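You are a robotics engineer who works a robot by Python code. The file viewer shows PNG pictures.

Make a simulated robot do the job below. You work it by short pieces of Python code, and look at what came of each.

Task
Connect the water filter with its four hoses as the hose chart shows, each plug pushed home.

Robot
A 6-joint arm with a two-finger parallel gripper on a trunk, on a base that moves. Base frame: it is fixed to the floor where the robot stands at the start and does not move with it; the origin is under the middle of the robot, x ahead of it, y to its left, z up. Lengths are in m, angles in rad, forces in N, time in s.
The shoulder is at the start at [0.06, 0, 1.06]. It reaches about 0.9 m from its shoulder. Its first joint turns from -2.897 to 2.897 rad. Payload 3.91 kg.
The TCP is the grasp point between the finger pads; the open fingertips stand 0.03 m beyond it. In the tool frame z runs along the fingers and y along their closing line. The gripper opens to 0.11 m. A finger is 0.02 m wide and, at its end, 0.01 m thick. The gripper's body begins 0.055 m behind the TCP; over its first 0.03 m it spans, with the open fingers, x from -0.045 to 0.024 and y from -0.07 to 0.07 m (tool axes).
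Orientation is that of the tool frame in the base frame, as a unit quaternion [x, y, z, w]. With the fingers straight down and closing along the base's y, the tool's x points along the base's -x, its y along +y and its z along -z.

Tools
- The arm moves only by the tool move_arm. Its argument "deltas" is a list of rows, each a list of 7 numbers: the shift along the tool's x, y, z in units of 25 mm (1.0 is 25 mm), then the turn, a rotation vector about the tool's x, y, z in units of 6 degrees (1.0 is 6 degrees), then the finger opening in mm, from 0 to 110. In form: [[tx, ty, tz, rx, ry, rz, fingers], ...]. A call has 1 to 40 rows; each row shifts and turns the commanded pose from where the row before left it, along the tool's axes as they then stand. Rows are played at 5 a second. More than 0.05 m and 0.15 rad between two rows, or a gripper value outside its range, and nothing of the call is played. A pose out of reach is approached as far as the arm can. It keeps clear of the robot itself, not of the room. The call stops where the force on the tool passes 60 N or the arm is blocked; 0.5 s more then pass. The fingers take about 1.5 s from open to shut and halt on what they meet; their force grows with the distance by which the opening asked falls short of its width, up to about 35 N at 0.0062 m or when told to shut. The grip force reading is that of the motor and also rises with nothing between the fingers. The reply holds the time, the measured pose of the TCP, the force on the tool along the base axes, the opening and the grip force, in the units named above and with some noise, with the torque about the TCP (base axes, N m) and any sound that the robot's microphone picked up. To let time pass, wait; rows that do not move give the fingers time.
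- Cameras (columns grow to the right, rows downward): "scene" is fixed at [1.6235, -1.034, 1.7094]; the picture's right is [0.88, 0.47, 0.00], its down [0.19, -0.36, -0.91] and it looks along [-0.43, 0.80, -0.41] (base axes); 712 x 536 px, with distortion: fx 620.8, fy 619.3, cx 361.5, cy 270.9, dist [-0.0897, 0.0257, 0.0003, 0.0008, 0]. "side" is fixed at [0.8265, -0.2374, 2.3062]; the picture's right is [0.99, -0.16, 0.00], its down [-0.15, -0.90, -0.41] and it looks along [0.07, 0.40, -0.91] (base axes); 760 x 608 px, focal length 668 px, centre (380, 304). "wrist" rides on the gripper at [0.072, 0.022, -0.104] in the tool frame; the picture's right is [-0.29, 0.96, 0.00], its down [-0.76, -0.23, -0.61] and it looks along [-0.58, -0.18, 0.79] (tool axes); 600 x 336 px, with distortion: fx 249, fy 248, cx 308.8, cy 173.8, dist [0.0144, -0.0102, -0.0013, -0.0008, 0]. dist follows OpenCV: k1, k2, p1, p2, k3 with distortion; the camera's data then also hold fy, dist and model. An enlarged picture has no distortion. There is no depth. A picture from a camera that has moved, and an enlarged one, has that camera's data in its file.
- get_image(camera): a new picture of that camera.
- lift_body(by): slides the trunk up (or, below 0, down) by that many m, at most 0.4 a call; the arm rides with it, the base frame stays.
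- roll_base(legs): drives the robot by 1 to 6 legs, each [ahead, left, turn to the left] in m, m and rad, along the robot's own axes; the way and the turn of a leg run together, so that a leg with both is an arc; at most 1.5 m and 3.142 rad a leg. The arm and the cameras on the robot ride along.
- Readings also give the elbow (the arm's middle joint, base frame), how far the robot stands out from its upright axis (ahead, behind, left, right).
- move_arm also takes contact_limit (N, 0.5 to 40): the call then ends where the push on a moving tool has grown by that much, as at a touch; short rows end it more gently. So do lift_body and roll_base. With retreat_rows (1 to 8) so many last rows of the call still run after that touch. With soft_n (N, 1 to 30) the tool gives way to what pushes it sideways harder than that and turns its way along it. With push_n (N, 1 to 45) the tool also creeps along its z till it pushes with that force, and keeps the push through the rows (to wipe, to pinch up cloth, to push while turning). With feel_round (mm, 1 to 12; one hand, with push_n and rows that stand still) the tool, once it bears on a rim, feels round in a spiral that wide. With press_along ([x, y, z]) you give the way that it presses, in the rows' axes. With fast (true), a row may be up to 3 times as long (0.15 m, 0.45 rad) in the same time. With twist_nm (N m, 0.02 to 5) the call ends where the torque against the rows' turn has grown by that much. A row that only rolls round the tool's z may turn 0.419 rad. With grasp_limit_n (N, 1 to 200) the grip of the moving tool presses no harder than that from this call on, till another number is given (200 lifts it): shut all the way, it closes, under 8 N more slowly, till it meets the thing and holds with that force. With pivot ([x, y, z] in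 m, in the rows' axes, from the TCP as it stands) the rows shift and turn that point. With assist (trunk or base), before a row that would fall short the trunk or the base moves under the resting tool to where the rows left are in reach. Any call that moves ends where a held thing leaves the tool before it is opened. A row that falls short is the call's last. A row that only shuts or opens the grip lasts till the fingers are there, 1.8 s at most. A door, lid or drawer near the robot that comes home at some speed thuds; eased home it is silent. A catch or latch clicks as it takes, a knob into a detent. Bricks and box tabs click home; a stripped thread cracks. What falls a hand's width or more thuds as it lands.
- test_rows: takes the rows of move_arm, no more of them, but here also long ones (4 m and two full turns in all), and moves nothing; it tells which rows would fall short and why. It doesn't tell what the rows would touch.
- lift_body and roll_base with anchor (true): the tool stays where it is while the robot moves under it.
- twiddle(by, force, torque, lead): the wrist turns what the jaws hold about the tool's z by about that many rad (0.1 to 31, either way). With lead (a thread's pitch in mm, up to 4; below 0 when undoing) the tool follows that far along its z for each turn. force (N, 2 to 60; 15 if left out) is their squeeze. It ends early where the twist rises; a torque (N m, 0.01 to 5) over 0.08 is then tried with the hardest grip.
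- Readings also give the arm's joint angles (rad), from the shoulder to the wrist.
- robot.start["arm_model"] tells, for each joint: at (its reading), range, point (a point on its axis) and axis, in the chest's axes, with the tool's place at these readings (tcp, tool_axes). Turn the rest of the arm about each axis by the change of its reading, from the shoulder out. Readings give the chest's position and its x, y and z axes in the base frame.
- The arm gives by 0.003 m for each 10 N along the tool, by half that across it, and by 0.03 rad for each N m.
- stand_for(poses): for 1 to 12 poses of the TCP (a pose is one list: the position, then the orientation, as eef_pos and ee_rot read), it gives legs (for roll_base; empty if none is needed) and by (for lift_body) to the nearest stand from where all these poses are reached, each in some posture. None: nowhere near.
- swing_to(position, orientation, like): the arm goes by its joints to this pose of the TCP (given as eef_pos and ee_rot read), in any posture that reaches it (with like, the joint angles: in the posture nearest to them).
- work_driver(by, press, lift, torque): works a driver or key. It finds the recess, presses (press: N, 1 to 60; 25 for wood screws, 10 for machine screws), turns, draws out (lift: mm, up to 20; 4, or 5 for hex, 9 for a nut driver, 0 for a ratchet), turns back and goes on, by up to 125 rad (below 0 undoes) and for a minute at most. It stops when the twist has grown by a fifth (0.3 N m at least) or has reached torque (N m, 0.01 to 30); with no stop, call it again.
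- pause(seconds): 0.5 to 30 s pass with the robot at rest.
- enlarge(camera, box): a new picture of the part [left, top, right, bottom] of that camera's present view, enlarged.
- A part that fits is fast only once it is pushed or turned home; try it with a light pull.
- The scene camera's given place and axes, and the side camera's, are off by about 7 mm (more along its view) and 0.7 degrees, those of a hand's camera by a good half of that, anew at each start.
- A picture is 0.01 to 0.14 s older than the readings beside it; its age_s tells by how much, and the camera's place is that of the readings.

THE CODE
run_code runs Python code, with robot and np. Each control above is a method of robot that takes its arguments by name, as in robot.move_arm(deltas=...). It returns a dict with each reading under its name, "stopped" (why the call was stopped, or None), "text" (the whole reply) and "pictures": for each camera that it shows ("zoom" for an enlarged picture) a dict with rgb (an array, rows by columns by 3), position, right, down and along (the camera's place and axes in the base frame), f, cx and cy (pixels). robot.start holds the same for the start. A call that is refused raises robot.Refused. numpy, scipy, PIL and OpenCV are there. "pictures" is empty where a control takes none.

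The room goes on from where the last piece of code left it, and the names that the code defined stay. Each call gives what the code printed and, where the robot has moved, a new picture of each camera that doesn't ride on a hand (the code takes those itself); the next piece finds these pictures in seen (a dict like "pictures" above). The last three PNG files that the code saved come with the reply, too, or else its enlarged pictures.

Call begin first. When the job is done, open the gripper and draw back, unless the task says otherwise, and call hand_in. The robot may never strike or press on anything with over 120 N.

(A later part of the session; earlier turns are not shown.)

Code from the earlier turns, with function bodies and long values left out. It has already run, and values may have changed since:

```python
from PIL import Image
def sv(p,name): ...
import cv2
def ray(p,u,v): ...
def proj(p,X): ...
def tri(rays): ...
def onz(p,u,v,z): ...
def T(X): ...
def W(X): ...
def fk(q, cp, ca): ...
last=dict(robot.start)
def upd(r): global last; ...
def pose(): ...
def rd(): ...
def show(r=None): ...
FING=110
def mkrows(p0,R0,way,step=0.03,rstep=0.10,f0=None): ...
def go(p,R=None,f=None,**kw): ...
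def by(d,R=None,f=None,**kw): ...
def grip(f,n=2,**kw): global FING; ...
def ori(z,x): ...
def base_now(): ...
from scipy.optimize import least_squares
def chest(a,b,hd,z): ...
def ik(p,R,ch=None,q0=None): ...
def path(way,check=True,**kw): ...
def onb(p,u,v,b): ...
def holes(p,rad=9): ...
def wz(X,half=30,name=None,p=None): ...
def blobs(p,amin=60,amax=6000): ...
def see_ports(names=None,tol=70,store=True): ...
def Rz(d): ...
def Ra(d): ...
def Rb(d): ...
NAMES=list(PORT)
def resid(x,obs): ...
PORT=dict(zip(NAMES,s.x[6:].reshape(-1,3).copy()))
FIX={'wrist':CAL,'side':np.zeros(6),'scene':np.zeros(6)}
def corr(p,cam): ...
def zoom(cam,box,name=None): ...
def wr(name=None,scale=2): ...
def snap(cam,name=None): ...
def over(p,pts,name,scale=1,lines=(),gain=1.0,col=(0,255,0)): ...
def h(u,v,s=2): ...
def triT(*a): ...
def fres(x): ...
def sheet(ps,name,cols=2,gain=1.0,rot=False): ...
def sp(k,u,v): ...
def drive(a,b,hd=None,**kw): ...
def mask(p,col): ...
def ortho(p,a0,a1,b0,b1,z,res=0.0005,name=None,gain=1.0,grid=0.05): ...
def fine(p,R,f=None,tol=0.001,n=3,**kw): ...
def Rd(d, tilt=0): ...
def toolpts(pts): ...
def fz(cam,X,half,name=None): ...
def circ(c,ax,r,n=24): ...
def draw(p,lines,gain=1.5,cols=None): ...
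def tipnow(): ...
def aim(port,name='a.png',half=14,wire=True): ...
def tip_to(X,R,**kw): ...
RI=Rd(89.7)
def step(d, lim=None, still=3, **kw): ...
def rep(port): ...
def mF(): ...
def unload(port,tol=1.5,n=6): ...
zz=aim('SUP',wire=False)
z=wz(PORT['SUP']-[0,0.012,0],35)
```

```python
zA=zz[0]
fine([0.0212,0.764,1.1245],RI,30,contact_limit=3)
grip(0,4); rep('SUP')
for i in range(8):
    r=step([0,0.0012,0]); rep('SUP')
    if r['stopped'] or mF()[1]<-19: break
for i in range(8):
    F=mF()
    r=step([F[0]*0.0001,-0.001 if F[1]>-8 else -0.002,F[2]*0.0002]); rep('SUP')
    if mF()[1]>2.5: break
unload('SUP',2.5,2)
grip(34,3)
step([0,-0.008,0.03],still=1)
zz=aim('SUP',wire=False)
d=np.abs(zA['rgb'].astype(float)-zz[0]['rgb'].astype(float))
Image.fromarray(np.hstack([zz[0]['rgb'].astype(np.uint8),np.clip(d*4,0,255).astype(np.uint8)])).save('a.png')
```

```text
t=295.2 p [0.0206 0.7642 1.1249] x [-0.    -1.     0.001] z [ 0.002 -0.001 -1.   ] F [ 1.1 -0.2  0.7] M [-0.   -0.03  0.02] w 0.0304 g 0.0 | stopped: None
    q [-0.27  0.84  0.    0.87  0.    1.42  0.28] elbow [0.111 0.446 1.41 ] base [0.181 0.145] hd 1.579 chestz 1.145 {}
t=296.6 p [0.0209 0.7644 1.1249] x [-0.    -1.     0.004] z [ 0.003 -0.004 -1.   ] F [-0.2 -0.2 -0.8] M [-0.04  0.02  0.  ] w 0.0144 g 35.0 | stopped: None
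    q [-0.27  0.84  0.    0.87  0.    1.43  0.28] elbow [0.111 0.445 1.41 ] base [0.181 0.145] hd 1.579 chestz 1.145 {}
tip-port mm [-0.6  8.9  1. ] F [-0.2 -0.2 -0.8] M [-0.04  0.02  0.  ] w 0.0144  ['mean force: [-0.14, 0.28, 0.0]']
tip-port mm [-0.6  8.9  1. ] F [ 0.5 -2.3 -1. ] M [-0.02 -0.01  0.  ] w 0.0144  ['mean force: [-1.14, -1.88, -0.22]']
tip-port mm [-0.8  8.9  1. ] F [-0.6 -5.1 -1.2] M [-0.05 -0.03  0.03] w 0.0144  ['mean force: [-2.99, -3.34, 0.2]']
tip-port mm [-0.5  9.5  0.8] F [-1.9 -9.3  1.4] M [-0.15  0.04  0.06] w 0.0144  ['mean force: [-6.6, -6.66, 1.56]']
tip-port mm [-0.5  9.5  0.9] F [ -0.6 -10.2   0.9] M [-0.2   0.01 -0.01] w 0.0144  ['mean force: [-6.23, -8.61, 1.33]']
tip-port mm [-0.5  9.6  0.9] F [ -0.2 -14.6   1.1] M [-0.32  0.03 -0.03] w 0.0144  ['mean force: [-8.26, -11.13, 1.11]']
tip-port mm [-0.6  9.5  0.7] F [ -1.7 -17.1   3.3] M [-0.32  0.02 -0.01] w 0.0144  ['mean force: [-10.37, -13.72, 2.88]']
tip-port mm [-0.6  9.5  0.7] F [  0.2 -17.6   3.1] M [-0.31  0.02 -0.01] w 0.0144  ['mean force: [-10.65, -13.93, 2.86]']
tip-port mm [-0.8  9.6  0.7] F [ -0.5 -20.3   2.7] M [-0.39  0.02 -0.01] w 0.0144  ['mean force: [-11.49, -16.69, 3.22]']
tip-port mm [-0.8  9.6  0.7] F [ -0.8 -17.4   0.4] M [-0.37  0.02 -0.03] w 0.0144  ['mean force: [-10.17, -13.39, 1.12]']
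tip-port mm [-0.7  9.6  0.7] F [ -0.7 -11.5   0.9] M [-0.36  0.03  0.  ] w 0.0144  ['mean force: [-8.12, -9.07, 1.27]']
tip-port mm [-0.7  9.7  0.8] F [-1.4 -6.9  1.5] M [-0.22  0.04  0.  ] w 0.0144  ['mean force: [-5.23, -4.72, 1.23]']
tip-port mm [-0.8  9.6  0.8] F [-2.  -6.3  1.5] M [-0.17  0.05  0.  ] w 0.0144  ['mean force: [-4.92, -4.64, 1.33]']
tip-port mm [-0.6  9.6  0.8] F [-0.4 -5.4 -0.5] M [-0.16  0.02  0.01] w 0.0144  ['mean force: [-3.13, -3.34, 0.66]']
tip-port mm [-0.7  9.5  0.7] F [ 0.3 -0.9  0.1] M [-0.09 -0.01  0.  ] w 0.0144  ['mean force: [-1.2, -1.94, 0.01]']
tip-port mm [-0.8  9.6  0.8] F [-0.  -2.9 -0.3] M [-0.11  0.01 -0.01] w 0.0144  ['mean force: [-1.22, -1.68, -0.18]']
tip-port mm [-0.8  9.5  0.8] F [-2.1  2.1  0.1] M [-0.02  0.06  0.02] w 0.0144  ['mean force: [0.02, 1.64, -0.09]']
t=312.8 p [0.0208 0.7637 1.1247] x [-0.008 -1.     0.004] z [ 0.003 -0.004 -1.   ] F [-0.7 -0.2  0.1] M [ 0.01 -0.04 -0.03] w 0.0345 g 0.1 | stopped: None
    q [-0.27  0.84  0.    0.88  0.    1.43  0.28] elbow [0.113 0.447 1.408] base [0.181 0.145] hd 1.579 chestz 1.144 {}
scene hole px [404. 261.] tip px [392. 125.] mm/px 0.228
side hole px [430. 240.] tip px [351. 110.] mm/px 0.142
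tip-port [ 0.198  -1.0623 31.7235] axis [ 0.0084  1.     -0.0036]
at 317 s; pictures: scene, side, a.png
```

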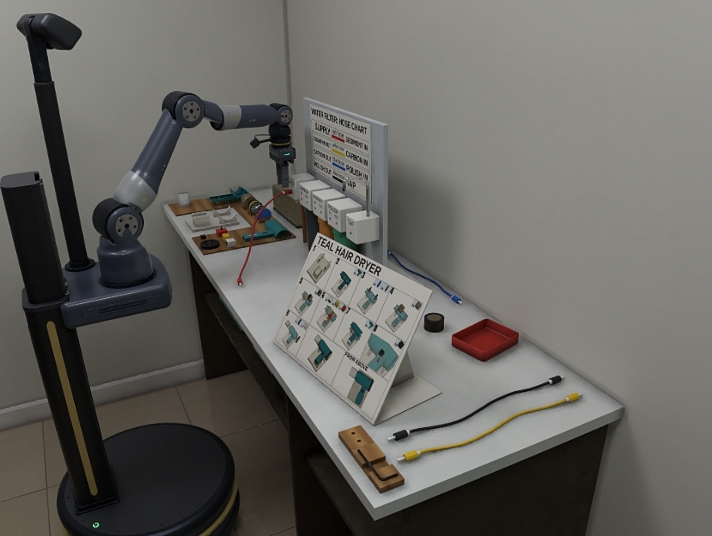

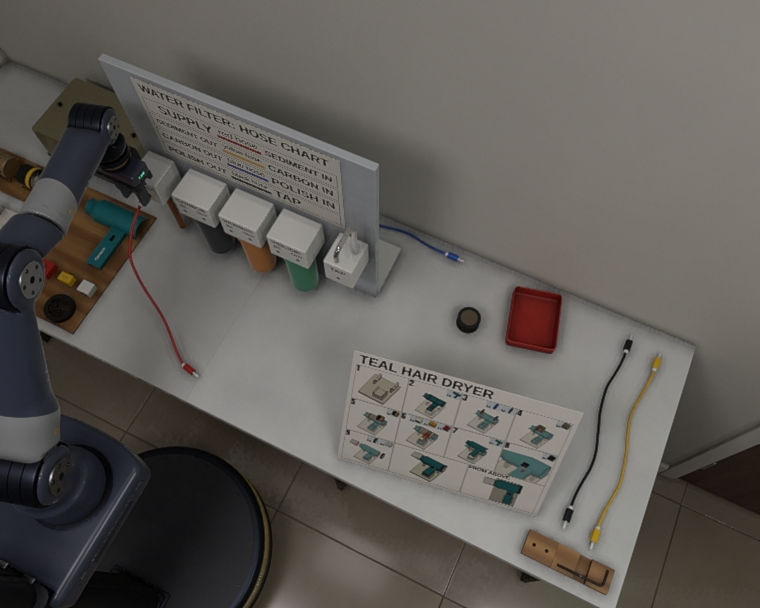

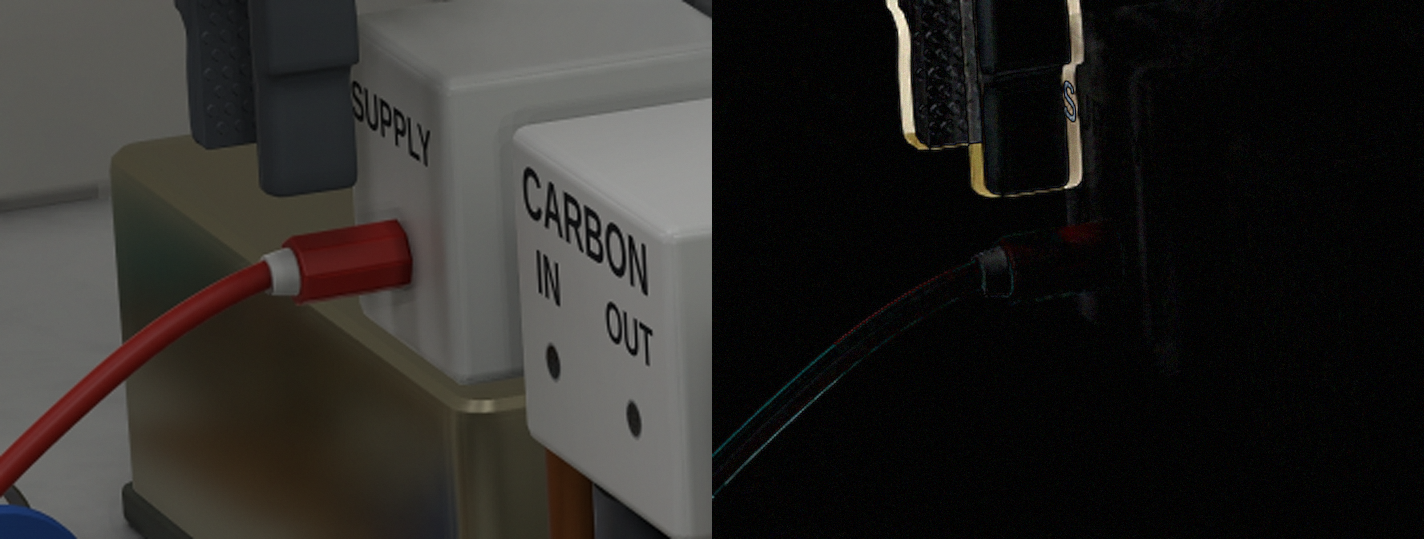

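```python
go([0.04,0.70,1.19],RI,quiet=True)
path([([0.15,0.60,1.17],Rd(40)),([0.25,0.50,1.04],Rd(-10),60)])
scene_obs=[]; side_obs=[]
for cam,ob in (('scene',scene_obs),('side',side_obs)):
    for n in NAMES[1:]:
        z=fz(cam,PORT[n],30); pr=proj(z,W(PORT[n]))[0]
        g=cv2.GaussianBlur(cv2.cvtColor(z['rgb'].astype(np.uint8),cv2.COLOR_RGB2GRAY),(0,0),1).astype(float)
        u0,v0=int(pr[0]),int(pr[1]); sub=g[v0-16:v0+17,u0-18:u0+19]; wgt=np.clip(np.median(sub)*0.7-sub,0,None)
        if wgt.sum()<200: continue
        vv,uu=np.mgrid[v0-16:v0+17,u0-18:u0+19]; uv=((uu*wgt).sum()/wgt.sum(),(vv*wgt).sum()/wgt.sum())
        print(cam,n,(np.array(uv)-pr).round(1),int(wgt.sum()))
        zr=dict(z); zr['position']=z['raw'][0]; zr['right'],zr['down'],zr['along']=z['raw'][1].T
        ob.append((zr,uv,PORT[n]))
s_=least_squares(fres,np.r_[FIX['side'],FIX['scene']],x_scale=0.001,loss='soft_l1'); fres(s_.x); print(s_.x, s_.fun.round(1))
wr('a.png')
fz('scene',[0.27,0.49,0.91],25,'b.png');
```

```text
t=322.4 p [0.2502 0.5005 1.0392] x [-0.985  0.175 -0.005] z [ 0.005 -0.003 -1.   ] F [-0.5 -0.8  0.4] M [-0.01 -0.01 -0.02] w 0.0603 g 0.0 | stopped: None
    q [ 0.24  0.31  0.    2.03 -0.01  0.8   1.52] elbow [0.197 0.284 1.501] base [0.181 0.145] hd 1.579 chestz 1.145 {}
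scene CIN [-1.5 -4.8] 5565
scene COUT [-2.2 -5. ] 5521
scene SIN [-1.  -2.7] 5543
scene SOUT [-0.9 -2.3] 8197
scene PIN [ 0.6 -0.1] 8679
scene POUT [1.2 1. ] 7596
scene TAP [2.1 2.8] 6767
side CIN [0.8 0.4] 17919
side COUT [-1.7  0.1] 18517
side SIN [0.4 0.8] 18794
side SOUT [0.1 0.7] 19109
side PIN [1.2 1.1] 19273
side POUT [2.  1.2] 19588
side TAP [1.9 1.5] 17144
[-0.005   0.0008  0.0069  0.0055  0.0016 -0.0005 -0.0023  0.001   0.0068 -0.003   0.003   0.0161] [-0.  -0.1 -0.1  0.1  0.3  0.2 -0.   0.   0.   0.   0.1  0.1 -0.1 -0.  -0.  -0.1 -0.1 -0.1 -0.1 -0.1 -0.   0.6  0.4  0.1  0.7  0.6  0.4  0.2  0.1  0.1  0.2
  0.1  0.1 -0.3 -0.3 -0.2 -0.4 -0.4 -0.4 -0.7 -0.6 -0.5  0.4 -0.6  0.3  0.1 -0.1  0.5 -0.3  0.2  0.2 -0.4  0.8 -0.2  1.2 -0.3 -0.5 -1.  -0.6  0.1  0.9  0.5
  0.1 -0.  -0.3  0.1  0.8 -0.3  0.3  1.3]
at 322 s; pictures: scene, side, a.png, b.png
```

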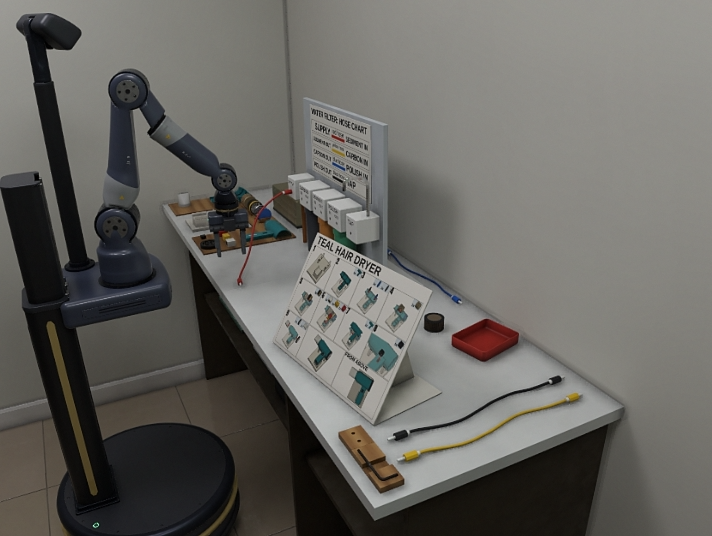

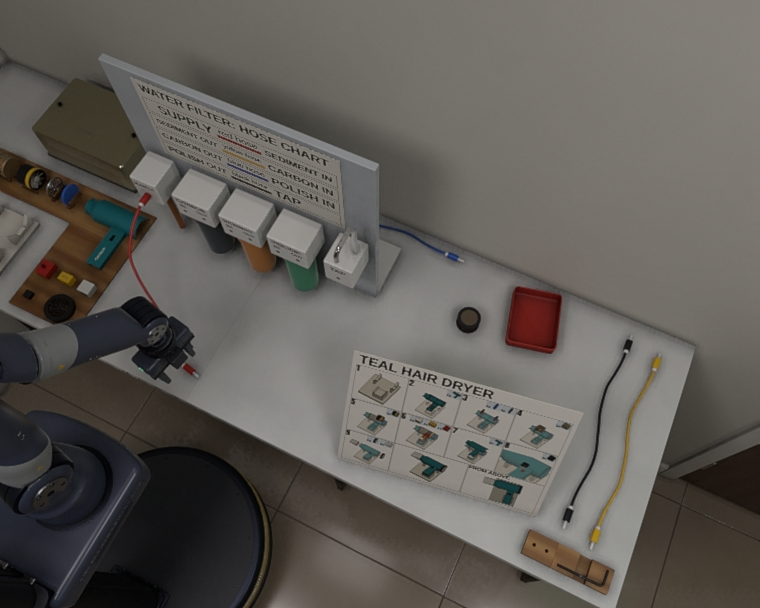

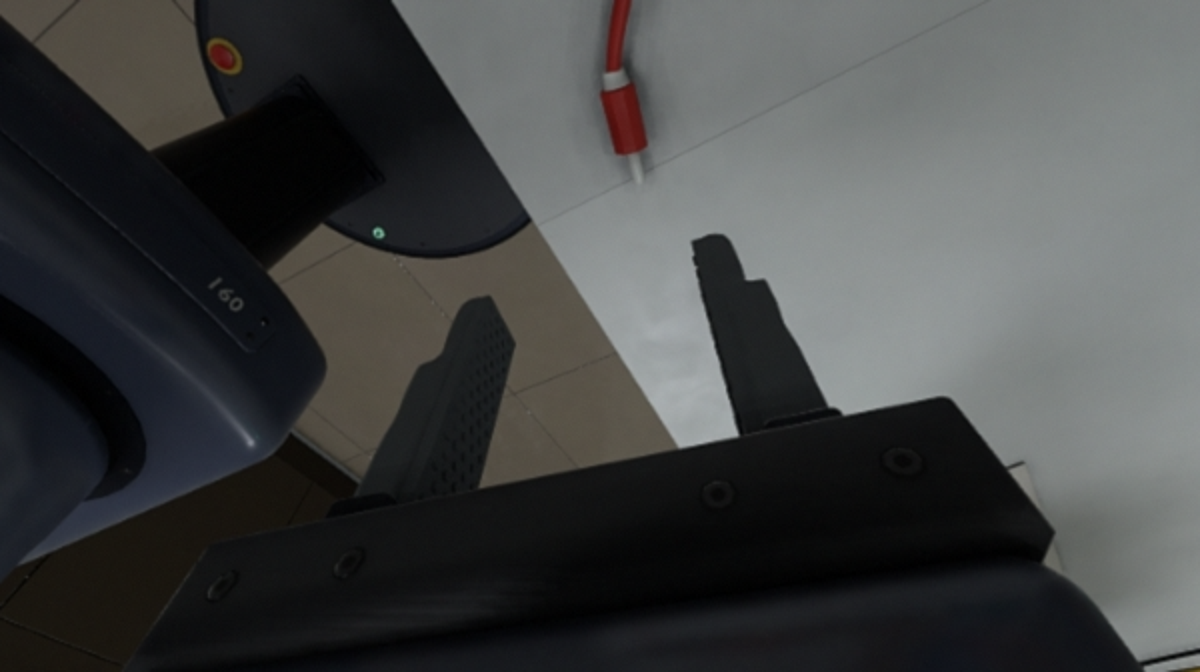

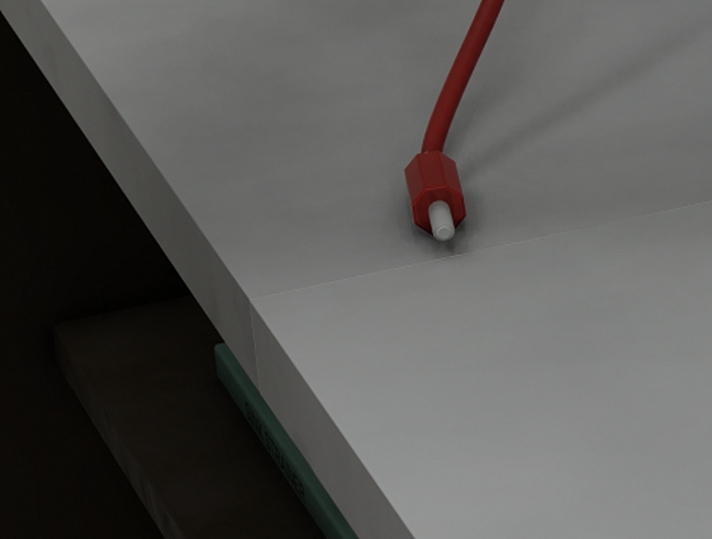

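```python
for n in NAMES: PORT[n][2]=1.1003
s_=least_squares(fres,np.r_[FIX['side'],FIX['scene']],x_scale=0.001,loss='soft_l1'); fres(s_.x); print(np.abs(s_.fun[:42]).max())
def cmask(im,col):
    f=im.astype(float)+1; r,g,b=f[...,0],f[...,1],f[...,2]
    if col=='red': return (r>1.7*g)&(r>1.6*b)
    if col=='yellow': return (r>1.9*b)&(g>1.5*b)
    if col=='blue': return (b>1.7*r)&(b>1.2*g)
    if col=='black': return f.mean(2)<0.36*np.percentile(f.mean(2),70)
def find_plug(col,g,d,z=0.9085,name=None,half=None,p=None):
    g=np.array([g[0],g[1],z]); res=0.0002; s=0.05
    if p is None:
        w=wr(); dist=np.linalg.norm(W(g)-w['position'])
        p=wz(g,half or min(80,max(30,249*0.04/dist)),p=w)
    im=ortho(p,g[0]-s,g[0]+s,g[1]-s,g[1]+s,z,res,grid=0)
    valid=im.sum(2)>0
    m=(cmask(cv2.GaussianBlur(im,(0,0),1),col)&cv2.erode(valid.astype(np.uint8),np.ones((7,7),np.uint8)).astype(bool)).astype(np.uint8)
    m=cv2.morphologyEx(m,cv2.MORPH_CLOSE,np.ones((3,3),np.uint8))
    mo=cv2.morphologyEx(m,cv2.MORPH_OPEN,cv2.getStructuringElement(cv2.MORPH_ELLIPSE,(45,45)))
    n,lab,stt,cen=cv2.connectedComponentsWithStats(mo)
    c=[i for i in range(1,n) if 250e-6<stt[i,4]*res**2<700e-6]
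    if not c:
        Image.fromarray(np.hstack([im,np.dstack([m*255]*3)])).save(name or 'fail.png'); raise RuntimeError('no plug')
    i=min(c,key=lambda i:np.linalg.norm(cen[i]-s/res))
    mm=cv2.dilate((lab==i).astype(np.uint8),np.ones((9,9),np.uint8))&m
    yy,xx=np.nonzero(mm); pts=np.stack([g[0]-s+xx*res,g[1]+s-yy*res],1)
    best=None
    for dd in np.arange(d-50,d+50,0.25):
        e=np.array([np.cos(np.radians(dd)),np.sin(np.radians(dd))]); nn=np.array([-e[1],e[0]])
        v=pts@nn; lo,hi=np.percentile(v,[0.5,99.5])
        if best is None or hi-lo<best[0]: best=(hi-lo,dd,e,nn,(hi+lo)/2)
    wd,dd,e,nn,vc=best; u=pts@e; lo,hi=np.percentile(u,[0.3,99.7]); c=e*(lo+hi)/2+nn*vc
    if name:
        im=np.ascontiguousarray(np.clip(im*1.6,0,255).astype(np.uint8))
        box=[c+e*a+nn*b for a,b in((-.013,-.0077),(.013,-.0077),(.013,0),(.03,0),(.013,0),(.013,.0077),(-.013,.0077))]
        cv2.polylines(im,[np.array([[(x-g[0]+s)/res,(g[1]+s-y)/res] for x,y in box]).round().astype(np.int32)],True,(0,255,0),1)
        Image.fromarray(im).save(name)
    print('plug',c.round(4),'dir %.1f'%dd,'width %.1f len %.1f'%(wd*1000,(hi-lo)*1000))
    return c,dd
def dirv(d): return np.array([np.cos(np.radians(d)),np.sin(np.radians(d)),0])
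c,d=find_plug('red',T(onz(wr(),*h(622,118),0.909)),-10,name='a.png')
fine(np.r_[c,0.96]-0.003*dirv(d),Rd(d),40)
c,d=find_plug('red',c,d,name='b.png')
wr('c.png');
```

```text
0.4109298405481354
plug [0.2337 0.5238] dir -12.0 width 14.6 len 26.7
t=324.3 p [0.2308 0.5241 0.9602] x [-0.978  0.207  0.002] z [-0.002 -0.    -1.   ] F [-0.1  0.1 -0.6] M [-0.01 -0.01 -0.02] w 0.0405 g 0.1 | stopped: None
    q [0.17 0.57 0.   2.02 0.   0.55 1.62] elbow [0.205 0.373 1.47 ] base [0.181 0.145] hd 1.579 chestz 1.145 {}
plug [0.2344 0.5238] dir -12.2 width 14.8 len 28.1
at 324 s; pictures: scene, side, a.png, b.png, c.png
```

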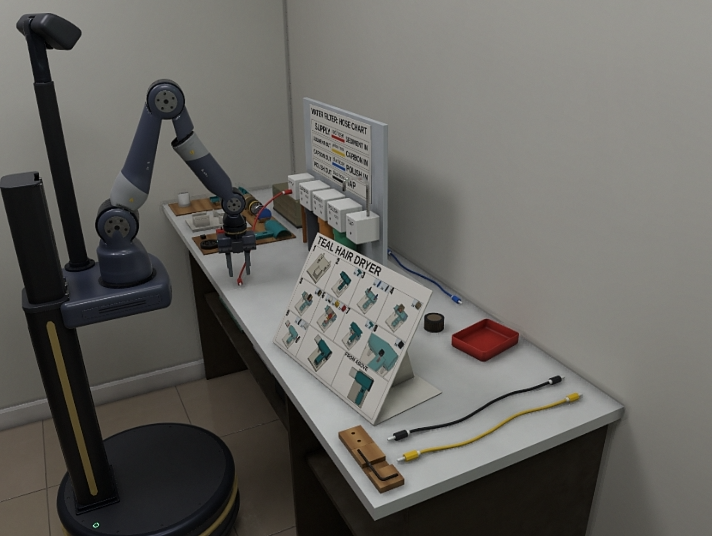

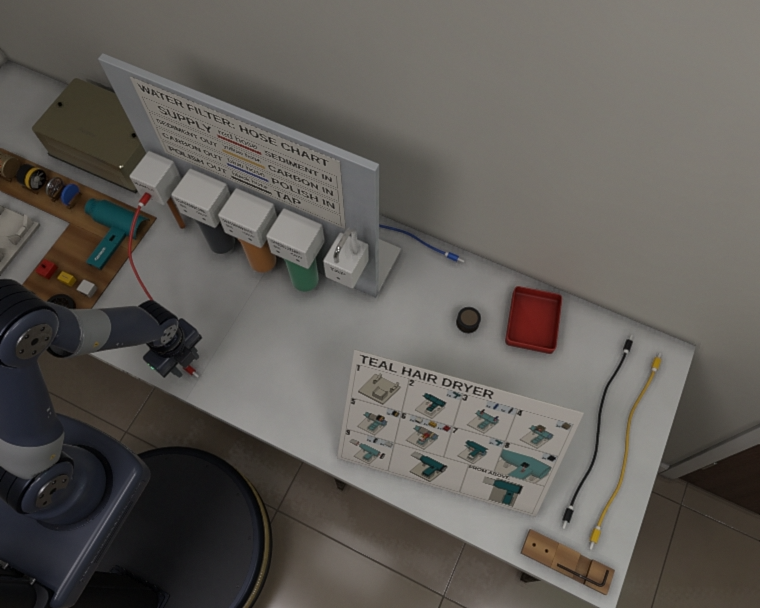

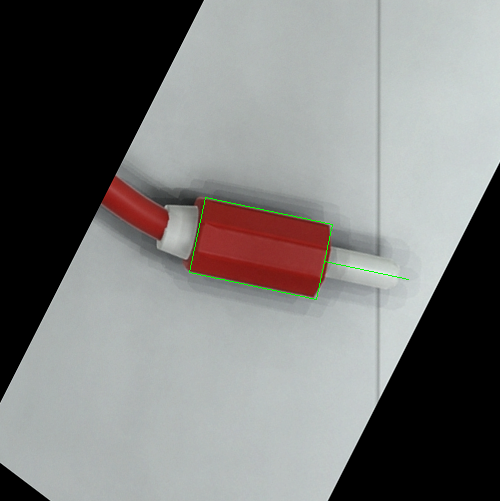

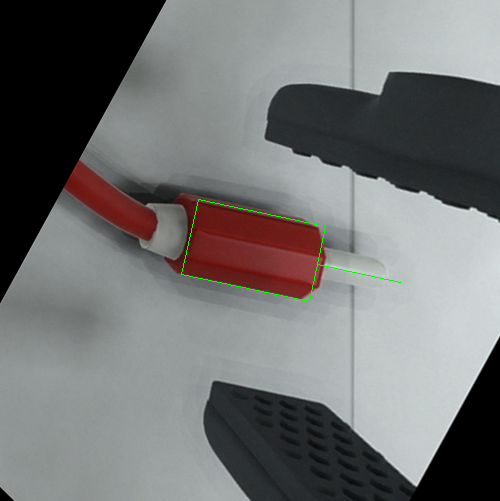

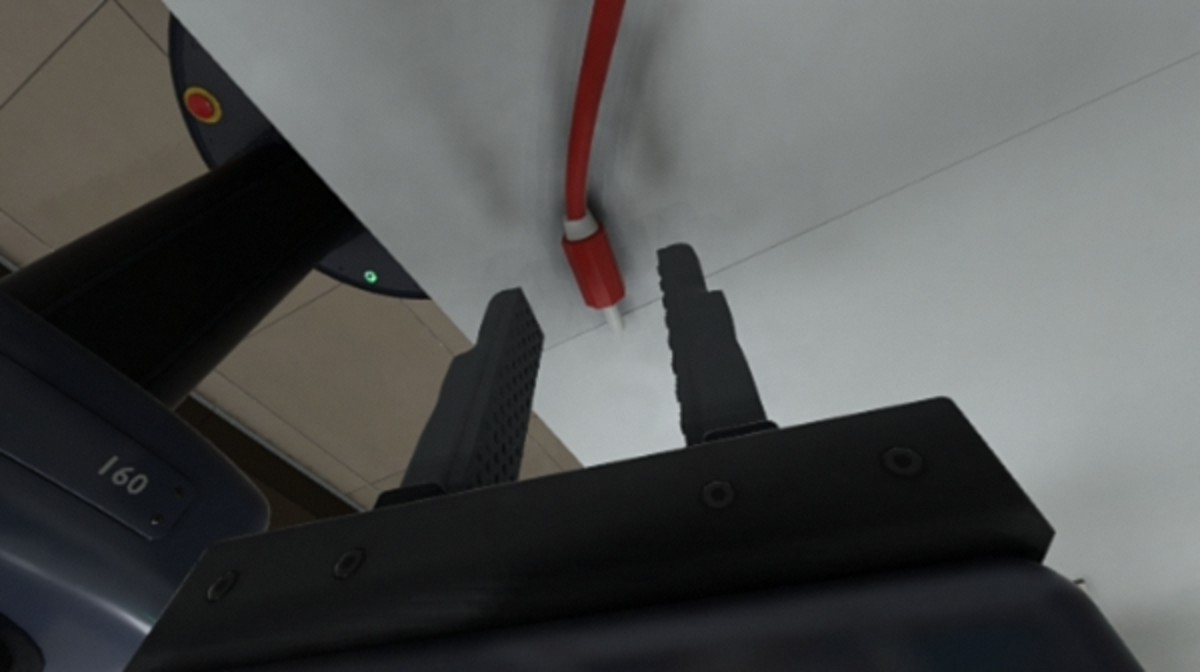

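```python
c=np.array([0.2336,0.5239])
fine(np.r_[c,0.9325]-0.003*dirv(d),Rd(d),30,contact_limit=3)
grip(0,4)
zh=zoom('wrist',[230,105,390,195],'b.png')
by([0,0,0.04],Rd(d),step=0.012)
path([([0.25,0.58,1.04],Rd(20)),([0.245,0.66,1.10],Rd(60)),([0.226,0.72,1.124],RI)],step=0.015,rstep=0.08)
HOLD=dict(tip=np.array([-0.032,0,0.0245]),ax=np.array([-1.,0,0]))
tip_to(PORT['SIN']-[0,0.012,0],RI,contact_limit=3)
zz=aim('SIN')
```

```text
t=325.8 p [0.2302 0.5245 0.9321] x [-0.977  0.215 -0.002] z [ 0.002  0.    -1.   ] F [ 0.5 -0.   0.4] M [-0.01 -0.01 -0.01] w 0.0304 g 0.0 | stopped: None
    q [0.17 0.66 0.   2.02 0.   0.46 1.63] elbow [0.21  0.402 1.448] base [0.181 0.145] hd 1.579 chestz 1.145 {}
t=327.1 p [0.229  0.525  0.9311] x [-0.977  0.215  0.   ] z [ 0.  0. -1.] F [-0.3 -0.7  0.7] M [-0.01  0.   -0.01] w 0.0147 g 34.9 | stopped: None
    q [0.16 0.66 0.   2.02 0.   0.46 1.63] elbow [0.207 0.401 1.452] base [0.181 0.145] hd 1.579 chestz 1.145 {}
t=328.4 p [0.2316 0.5226 0.9751] x [-0.977  0.215 -0.002] z [ 0.002  0.    -1.   ] F [ 0.3 -0.  -0.3] M [-0.02 -0.02  0.02] w 0.0147 g 35.0 | stopped: None
    q [0.17 0.53 0.   2.02 0.   0.6  1.63] elbow [0.204 0.359 1.474] base [0.181 0.145] hd 1.579 chestz 1.145 {}
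t=334.2 p [0.2249 0.7216 1.1229] x [-0.002 -1.    -0.005] z [-0.002  0.005 -1.   ] F [ 0.1 -0.2  0. ] M [ 0.04  0.   -0.04] w 0.0147 g 35.1 | stopped: None
    q [ 0.1   0.66  0.    1.18  0.    1.29 -0.08] elbow [0.201 0.408 1.45 ] base [0.181 0.145] hd 1.579 chestz 1.146 {}
t=336.0 p [0.225  0.7394 1.1259] x [-0.002 -1.     0.009] z [ 0.004 -0.009 -1.   ] F [-0.9 -0.4 -0.5] M [-0.03  0.   -0.03] w 0.0147 g 34.5 | stopped: None
    q [ 0.09  0.72  0.    1.09 -0.    1.34 -0.08] elbow [0.199 0.42  1.44 ] base [0.181 0.145] hd 1.579 chestz 1.146 {}
scene hole px [410. 256.] tip px [351. 261.] mm/px 0.209
side hole px [430. 232.] tip px [372. 304.] mm/px 0.134
tip-port [ -0.7768 -12.7956   0.813 ] axis [ 0.0022  1.     -0.009 ]
at 336 s; pictures: scene, side, b.png, a.png
```

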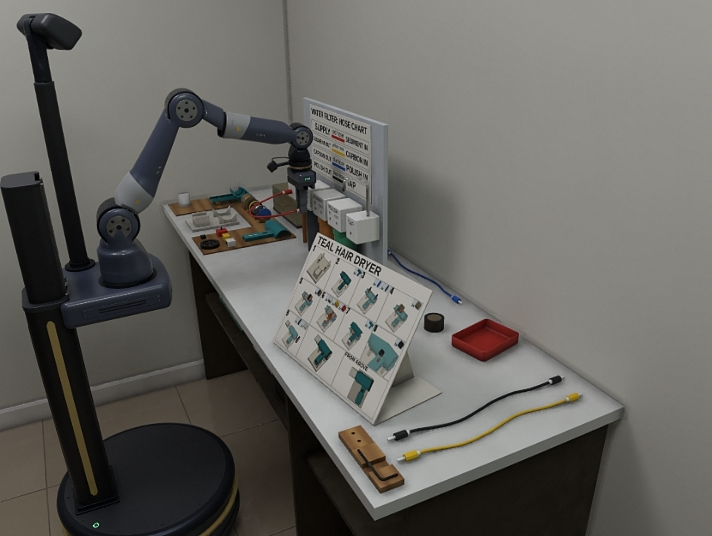

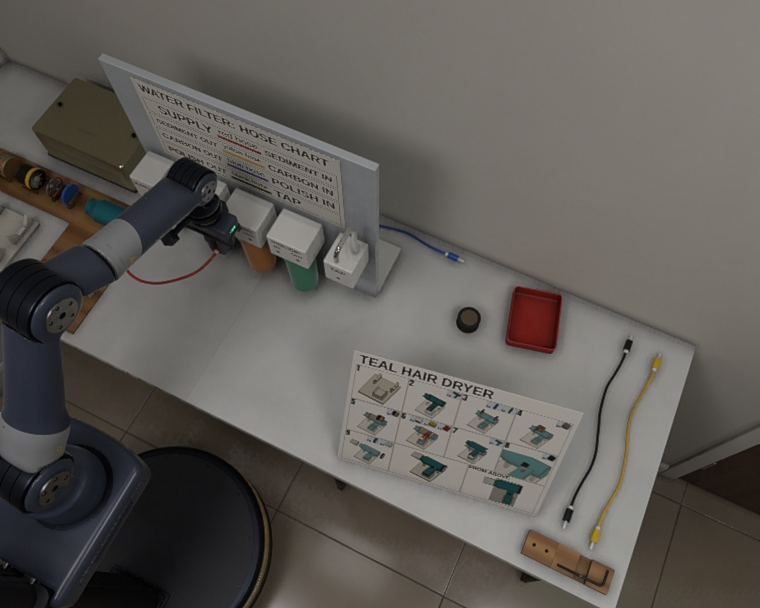

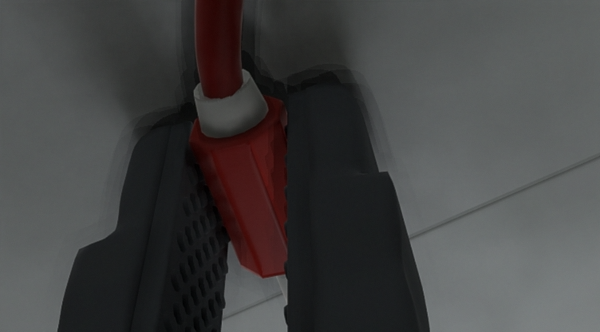

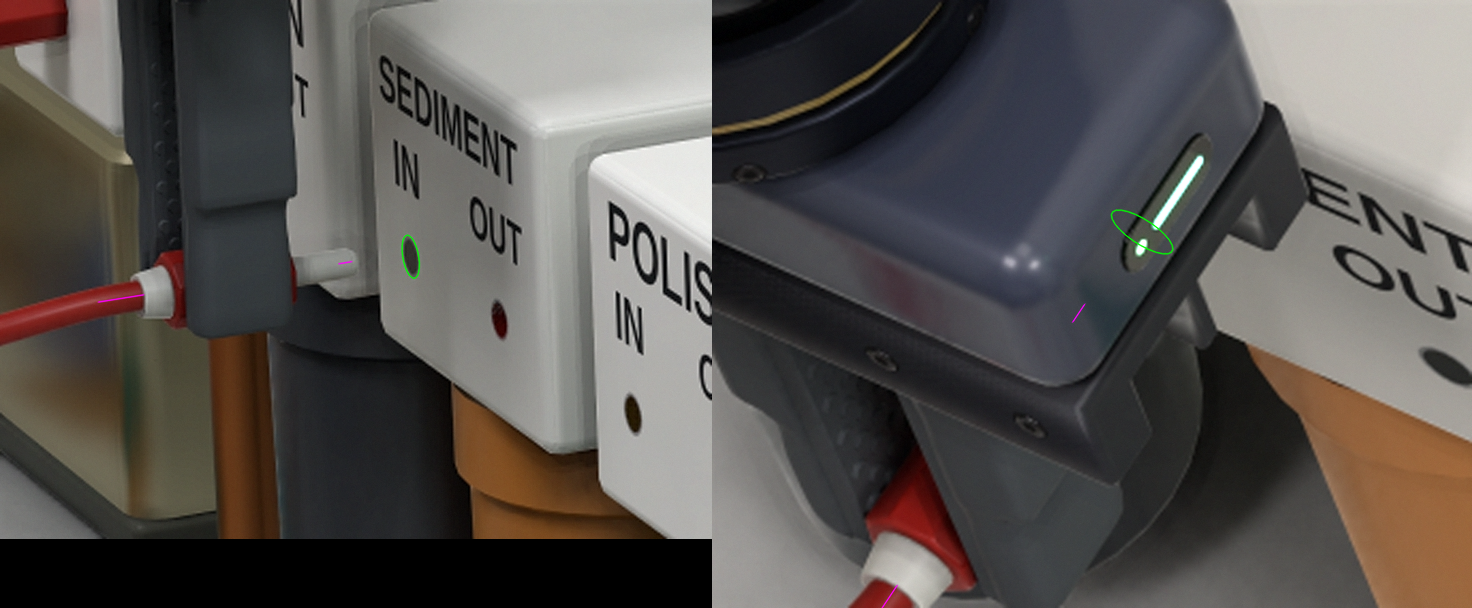

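```python
def depth(port): return (tipnow()[0]-PORT[port])[1]
def insert(port,fmax=21):
    heard=[]
    for i in range(34):
        F=mF(); dp=depth(port)
        if F[1]<-5 and dp<0.003: print('BLOCKED at rim'); return False
        if F[1]<-fmax: break
        lat=np.array([F[0]*0.00010,0,F[2]*0.00015]) if dp>0 else np.zeros(3)
        lat=np.clip(lat,-0.0006,0.0006)
        if dp<-0.001:
            e=PORT[port]-tipnow()[0]; lat=np.array([e[0],0,e[2]])*0.4
        r=step(lat+[0,0.002 if F[1]>-12 else 0.0014,0]); rep(port)
        if 'heard' in r['text']: heard.append(r.get('heard'))
        if r['stopped']: break
    print('heard',heard,'depth %.1f'%(depth(port)*1000)); return True
def pulltest(port,f=4):
    d0=depth(port)
    for i in range(12):
        F=mF()
        if F[1]>f: break
        step([np.clip(F[0]*0.0001,-5e-4,5e-4),-0.0012 if F[1]>-8 else -0.0025,np.clip(F[2]*0.00015,-5e-4,5e-4)])
        if depth(port)<d0-0.003: break
    rep(port); print('pull: moved %.1f mm at %.1f N'%((d0-depth(port))*1000,mF()[1]))
    F=mF(); step([0,max(0,F[1]-1)*0.0003,0]); rep(port)
tip_to(PORT['SIN']-[0,0.005,0],RI,contact_limit=3)
step([0,0,0])
ok=insert('SIN')
zz=aim('SIN')
```

```text
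t=337.5 p [0.225  0.7478 1.1245] x [ 0.005 -1.     0.   ] z [ 0.004 -0.    -1.   ] F [0.4 0.4 0.1] M [0.   0.01 0.  ] w 0.0147 g 35.0 | stopped: None
    q [ 0.09  0.74  0.    1.07 -0.    1.34 -0.08] elbow [0.196 0.426 1.434] base [0.181 0.145] hd 1.579 chestz 1.146 {}
tip-port mm [-0.4 -5.2 -0.5] F [ 0.1 -0.4 -0.3] M [ 0.02 -0.02  0.02] w 0.0147  ['mean force: [0.13, 0.05, -0.34]']
tip-port mm [-1.4 -1.6 -1.5] F [0.1 0.1 0.1] M [ 0.05 -0.03  0.01] w 0.0147  ['mean force: [0.15, 0.14, -0.3]']
tip-port mm [ 0.2 -0.   0.1] F [-0.5 -0.3 -0.6] M [ 0.04  0.   -0.01] w 0.0147  ['mean force: [0.18, -0.12, 0.21]']
tip-port mm [ 0.8  0.2 -0.2] F [ 0.  -0.2 -0.2] M [ 0.03  0.01 -0.04] w 0.0147  ['mean force: [0.0, -0.17, -0.29]']
tip-port mm [-0.3  3.5 -1.2] F [-1.4 -2.5 -2.3] M [-0.14  0.01  0.04] w 0.0147  ['mean force: [-2.23, -1.55, -2.15]']
tip-port mm [ 0.5  5.1 -0.6] F [ 0.4 -4.2 -4. ] M [-0.19  0.04 -0.02] w 0.0147  ['mean force: [-2.45, -1.84, -3.75]']
tip-port mm [-0.5  6.  -1.3] F [-0.1 -5.4 -1.4] M [-0.13 -0.01  0.02] w 0.0147  ['mean force: [-3.08, -3.87, -1.73]']
tip-port mm [-1.2  8.2 -0.6] F [-1.  -3.  -0.9] M [-0.06  0.01  0.04] w 0.0147  ['mean force: [-2.96, -1.95, -1.37]']
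tip-port mm [ 0.6 10.  -1.4] F [-0.8 -4.5 -1.4] M [-0.12 -0.    0.02] w 0.0147  ['mean force: [-3.45, -4.29, -0.89]']
tip-port mm [-0.8 11.4 -1.6] F [-1.2 -8.3  0.7] M [-0.15 -0.01  0.06] w 0.0147  ['mean force: [-5.78, -5.82, 0.4]']
tip-port mm [-1.6 11.1 -0.6] F [ -0.8 -11.3   1. ] M [-0.23  0.05  0.03] w 0.0147  ['mean force: [-6.41, -7.87, 1.07]']
tip-port mm [ 1.5 13.2 -0.4] F [  0.7 -12.5  -1.1] M [-0.31 -0.01  0.01] w 0.0147  ['mean force: [-7.0, -10.5, -1.13]']
tip-port mm [ 0.7 16.2 -1.4] F [ -1.  -10.4  -1.4] M [-0.26  0.02  0.02] w 0.0147  ['mean force: [-5.77, -8.06, -1.99]', 'heard: snap']
tip-port mm [ 0.4 16.3 -0.6] F [ -0.6 -11.7  -0.6] M [-0.22  0.02 -0.02] w 0.0147  ['mean force: [-7.4, -8.84, -0.52]']
tip-port mm [ 0.3 16.3 -0.6] F [ -0.2 -16.6   1. ] M [-0.25  0.04 -0.04] w 0.0147  ['mean force: [-10.0, -13.84, 1.36]']
tip-port mm [ 0.3 16.3 -0.6] F [ -0.1 -19.5   1.2] M [-0.29  0.   -0.03] w 0.0147  ['mean force: [-11.94, -16.86, 1.56]']
tip-port mm [ 0.3 16.3 -0.6] F [ -1.8 -25.1   1.8] M [-0.36  0.05  0.  ] w 0.0147  ['mean force: [-15.18, -19.46, 1.09]']
heard ['snap'] depth 16.3
scene hole px [410. 256.] tip px [483. 247.] mm/px 0.209
side hole px [430. 232.] tip px [497. 137.] mm/px 0.134
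tip-port [ 0.3229 16.3373 -0.5704] axis [-0.0022  0.9998 -0.018 ]
at 356 s; pictures: scene, side, a.png
```

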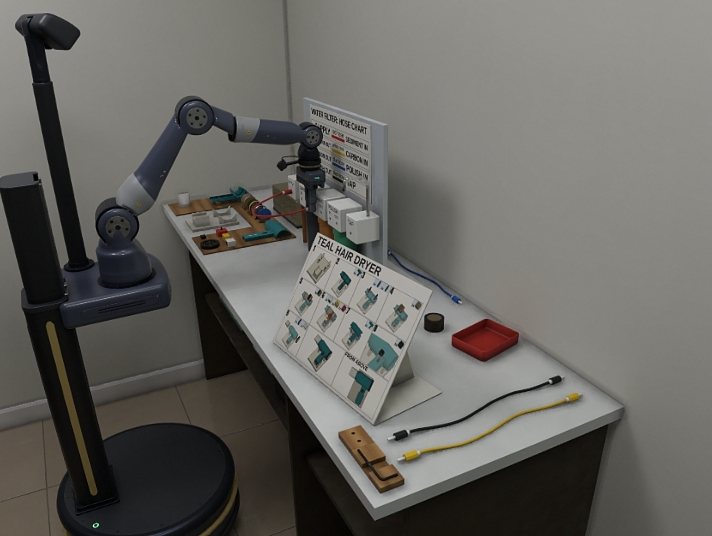

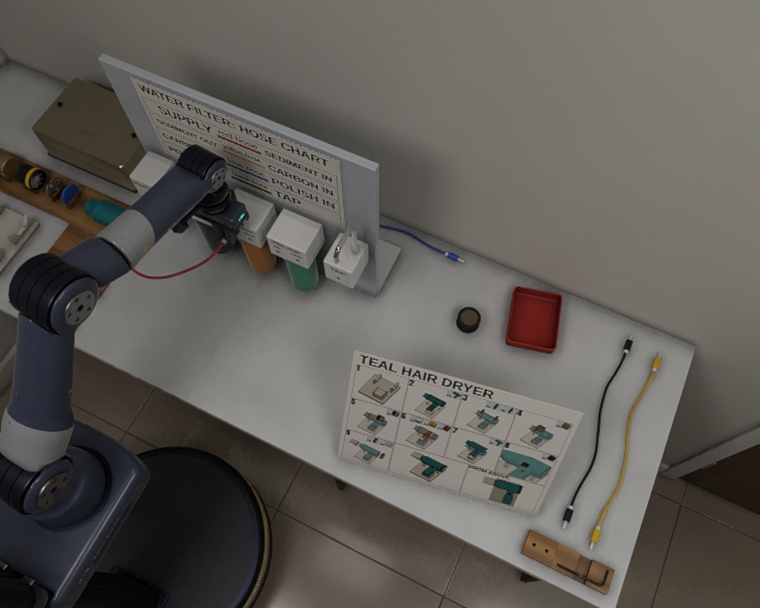

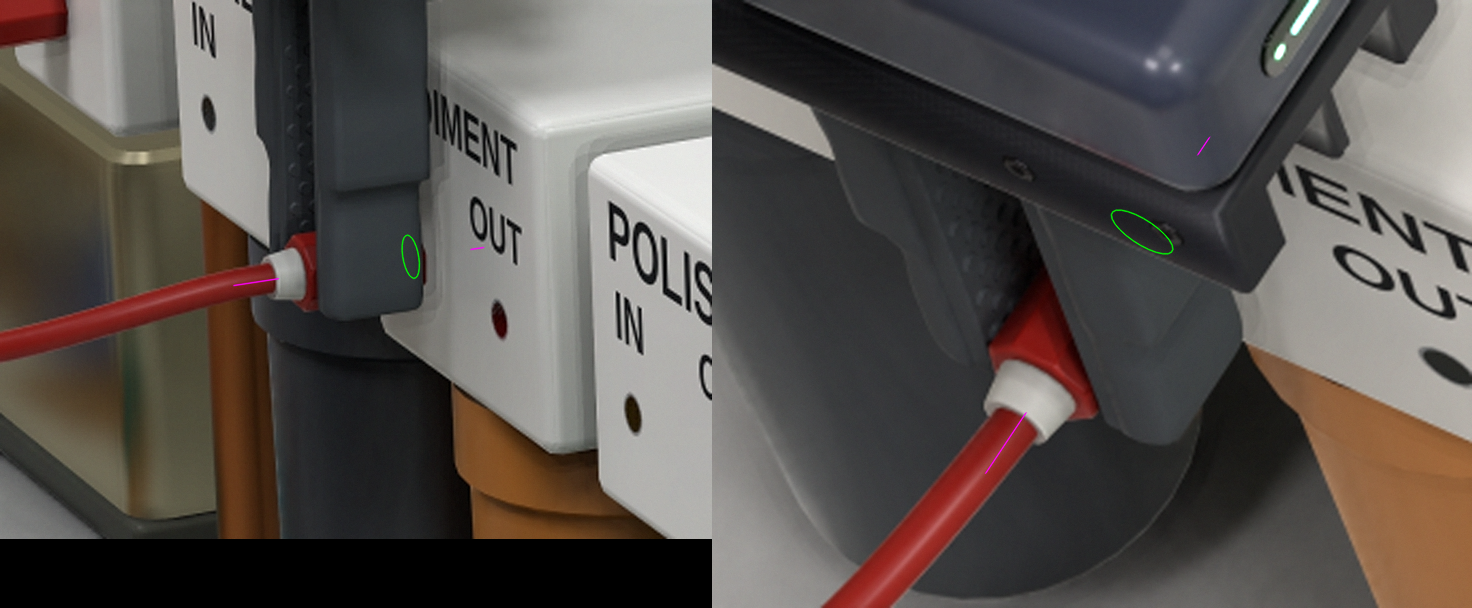

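```python
pulltest('SIN')
def letgo(f=30):
    grip(f,3); step([0,-0.003,0.0],still=0); by([0,-0.004,0.06],step=0.015)
letgo()
go([0.33,0.62,1.30],RI)
zz=aim('SIN',wire=False)
zl1=zoom('scene',[220,150,350,260],'b.png'); zl2=zoom('side',[90,160,290,320],'c.png')
```

```text
tip-port mm [ 0.3 16.2 -0.4] F [ 0.3 10.1 -2. ] M [ 0.18 -0.02 -0.02] w 0.0147  ['mean force: [6.06, 7.45, -0.98]']
pull: moved 0.1 mm at 9.6 N
tip-port mm [ 0.3 16.2 -0.5] F [-1.6  2.9 -0.4] M [ 0.09 -0.    0.05] w 0.0147  ['mean force: [0.62, 3.25, -0.39]']
t=365.2 p [0.227  0.7682 1.1236] x [ 0.001 -1.     0.004] z [-0.    -0.004 -1.   ] F [ 0.3 -0.1  0.2] M [ 0.    0.03 -0.01] w 0.0295 g 0.1 | stopped: None
    q [ 0.09  0.8   0.    0.96  0.    1.39 -0.08] elbow [0.202 0.443 1.421] base [0.181 0.145] hd 1.579 chestz 1.145 {}
t=367.3 p [0.2254 0.7624 1.1859] x [ 0.001 -1.     0.002] z [-0.001 -0.002 -1.   ] F [0.1 0.4 0.4] M [ 0.02  0.02 -0.02] w 0.0295 g 0.0 | stopped: None
    q [ 0.09  0.74  0.    0.87  0.    1.53 -0.08] elbow [0.2   0.426 1.435] base [0.181 0.145] hd 1.579 chestz 1.145 {}
t=369.9 p [0.3303 0.6209 1.3004] x [ 0.001 -1.     0.004] z [-0.    -0.004 -1.   ] F [-0.2  0.3  0.5] M [-0.   -0.01  0.03] w 0.0295 g 0.0 | stopped: None
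    q [ 0.35  0.37  0.    1.08 -0.    1.69 -0.35] elbow [0.212 0.302 1.495] base [0.181 0.145] hd 1.579 chestz 1.145 {}
scene hole px [410. 256.] tip px [ -64. -385.] mm/px 0.209
side hole px [430. 232.] tip px [311. 713.] mm/px 0.134
tip-port [ 104.3284 -131.1832  175.4571] axis [-0.0005  1.     -0.0045]
at 370 s; pictures: scene, side, a.png, b.png, c.png
```

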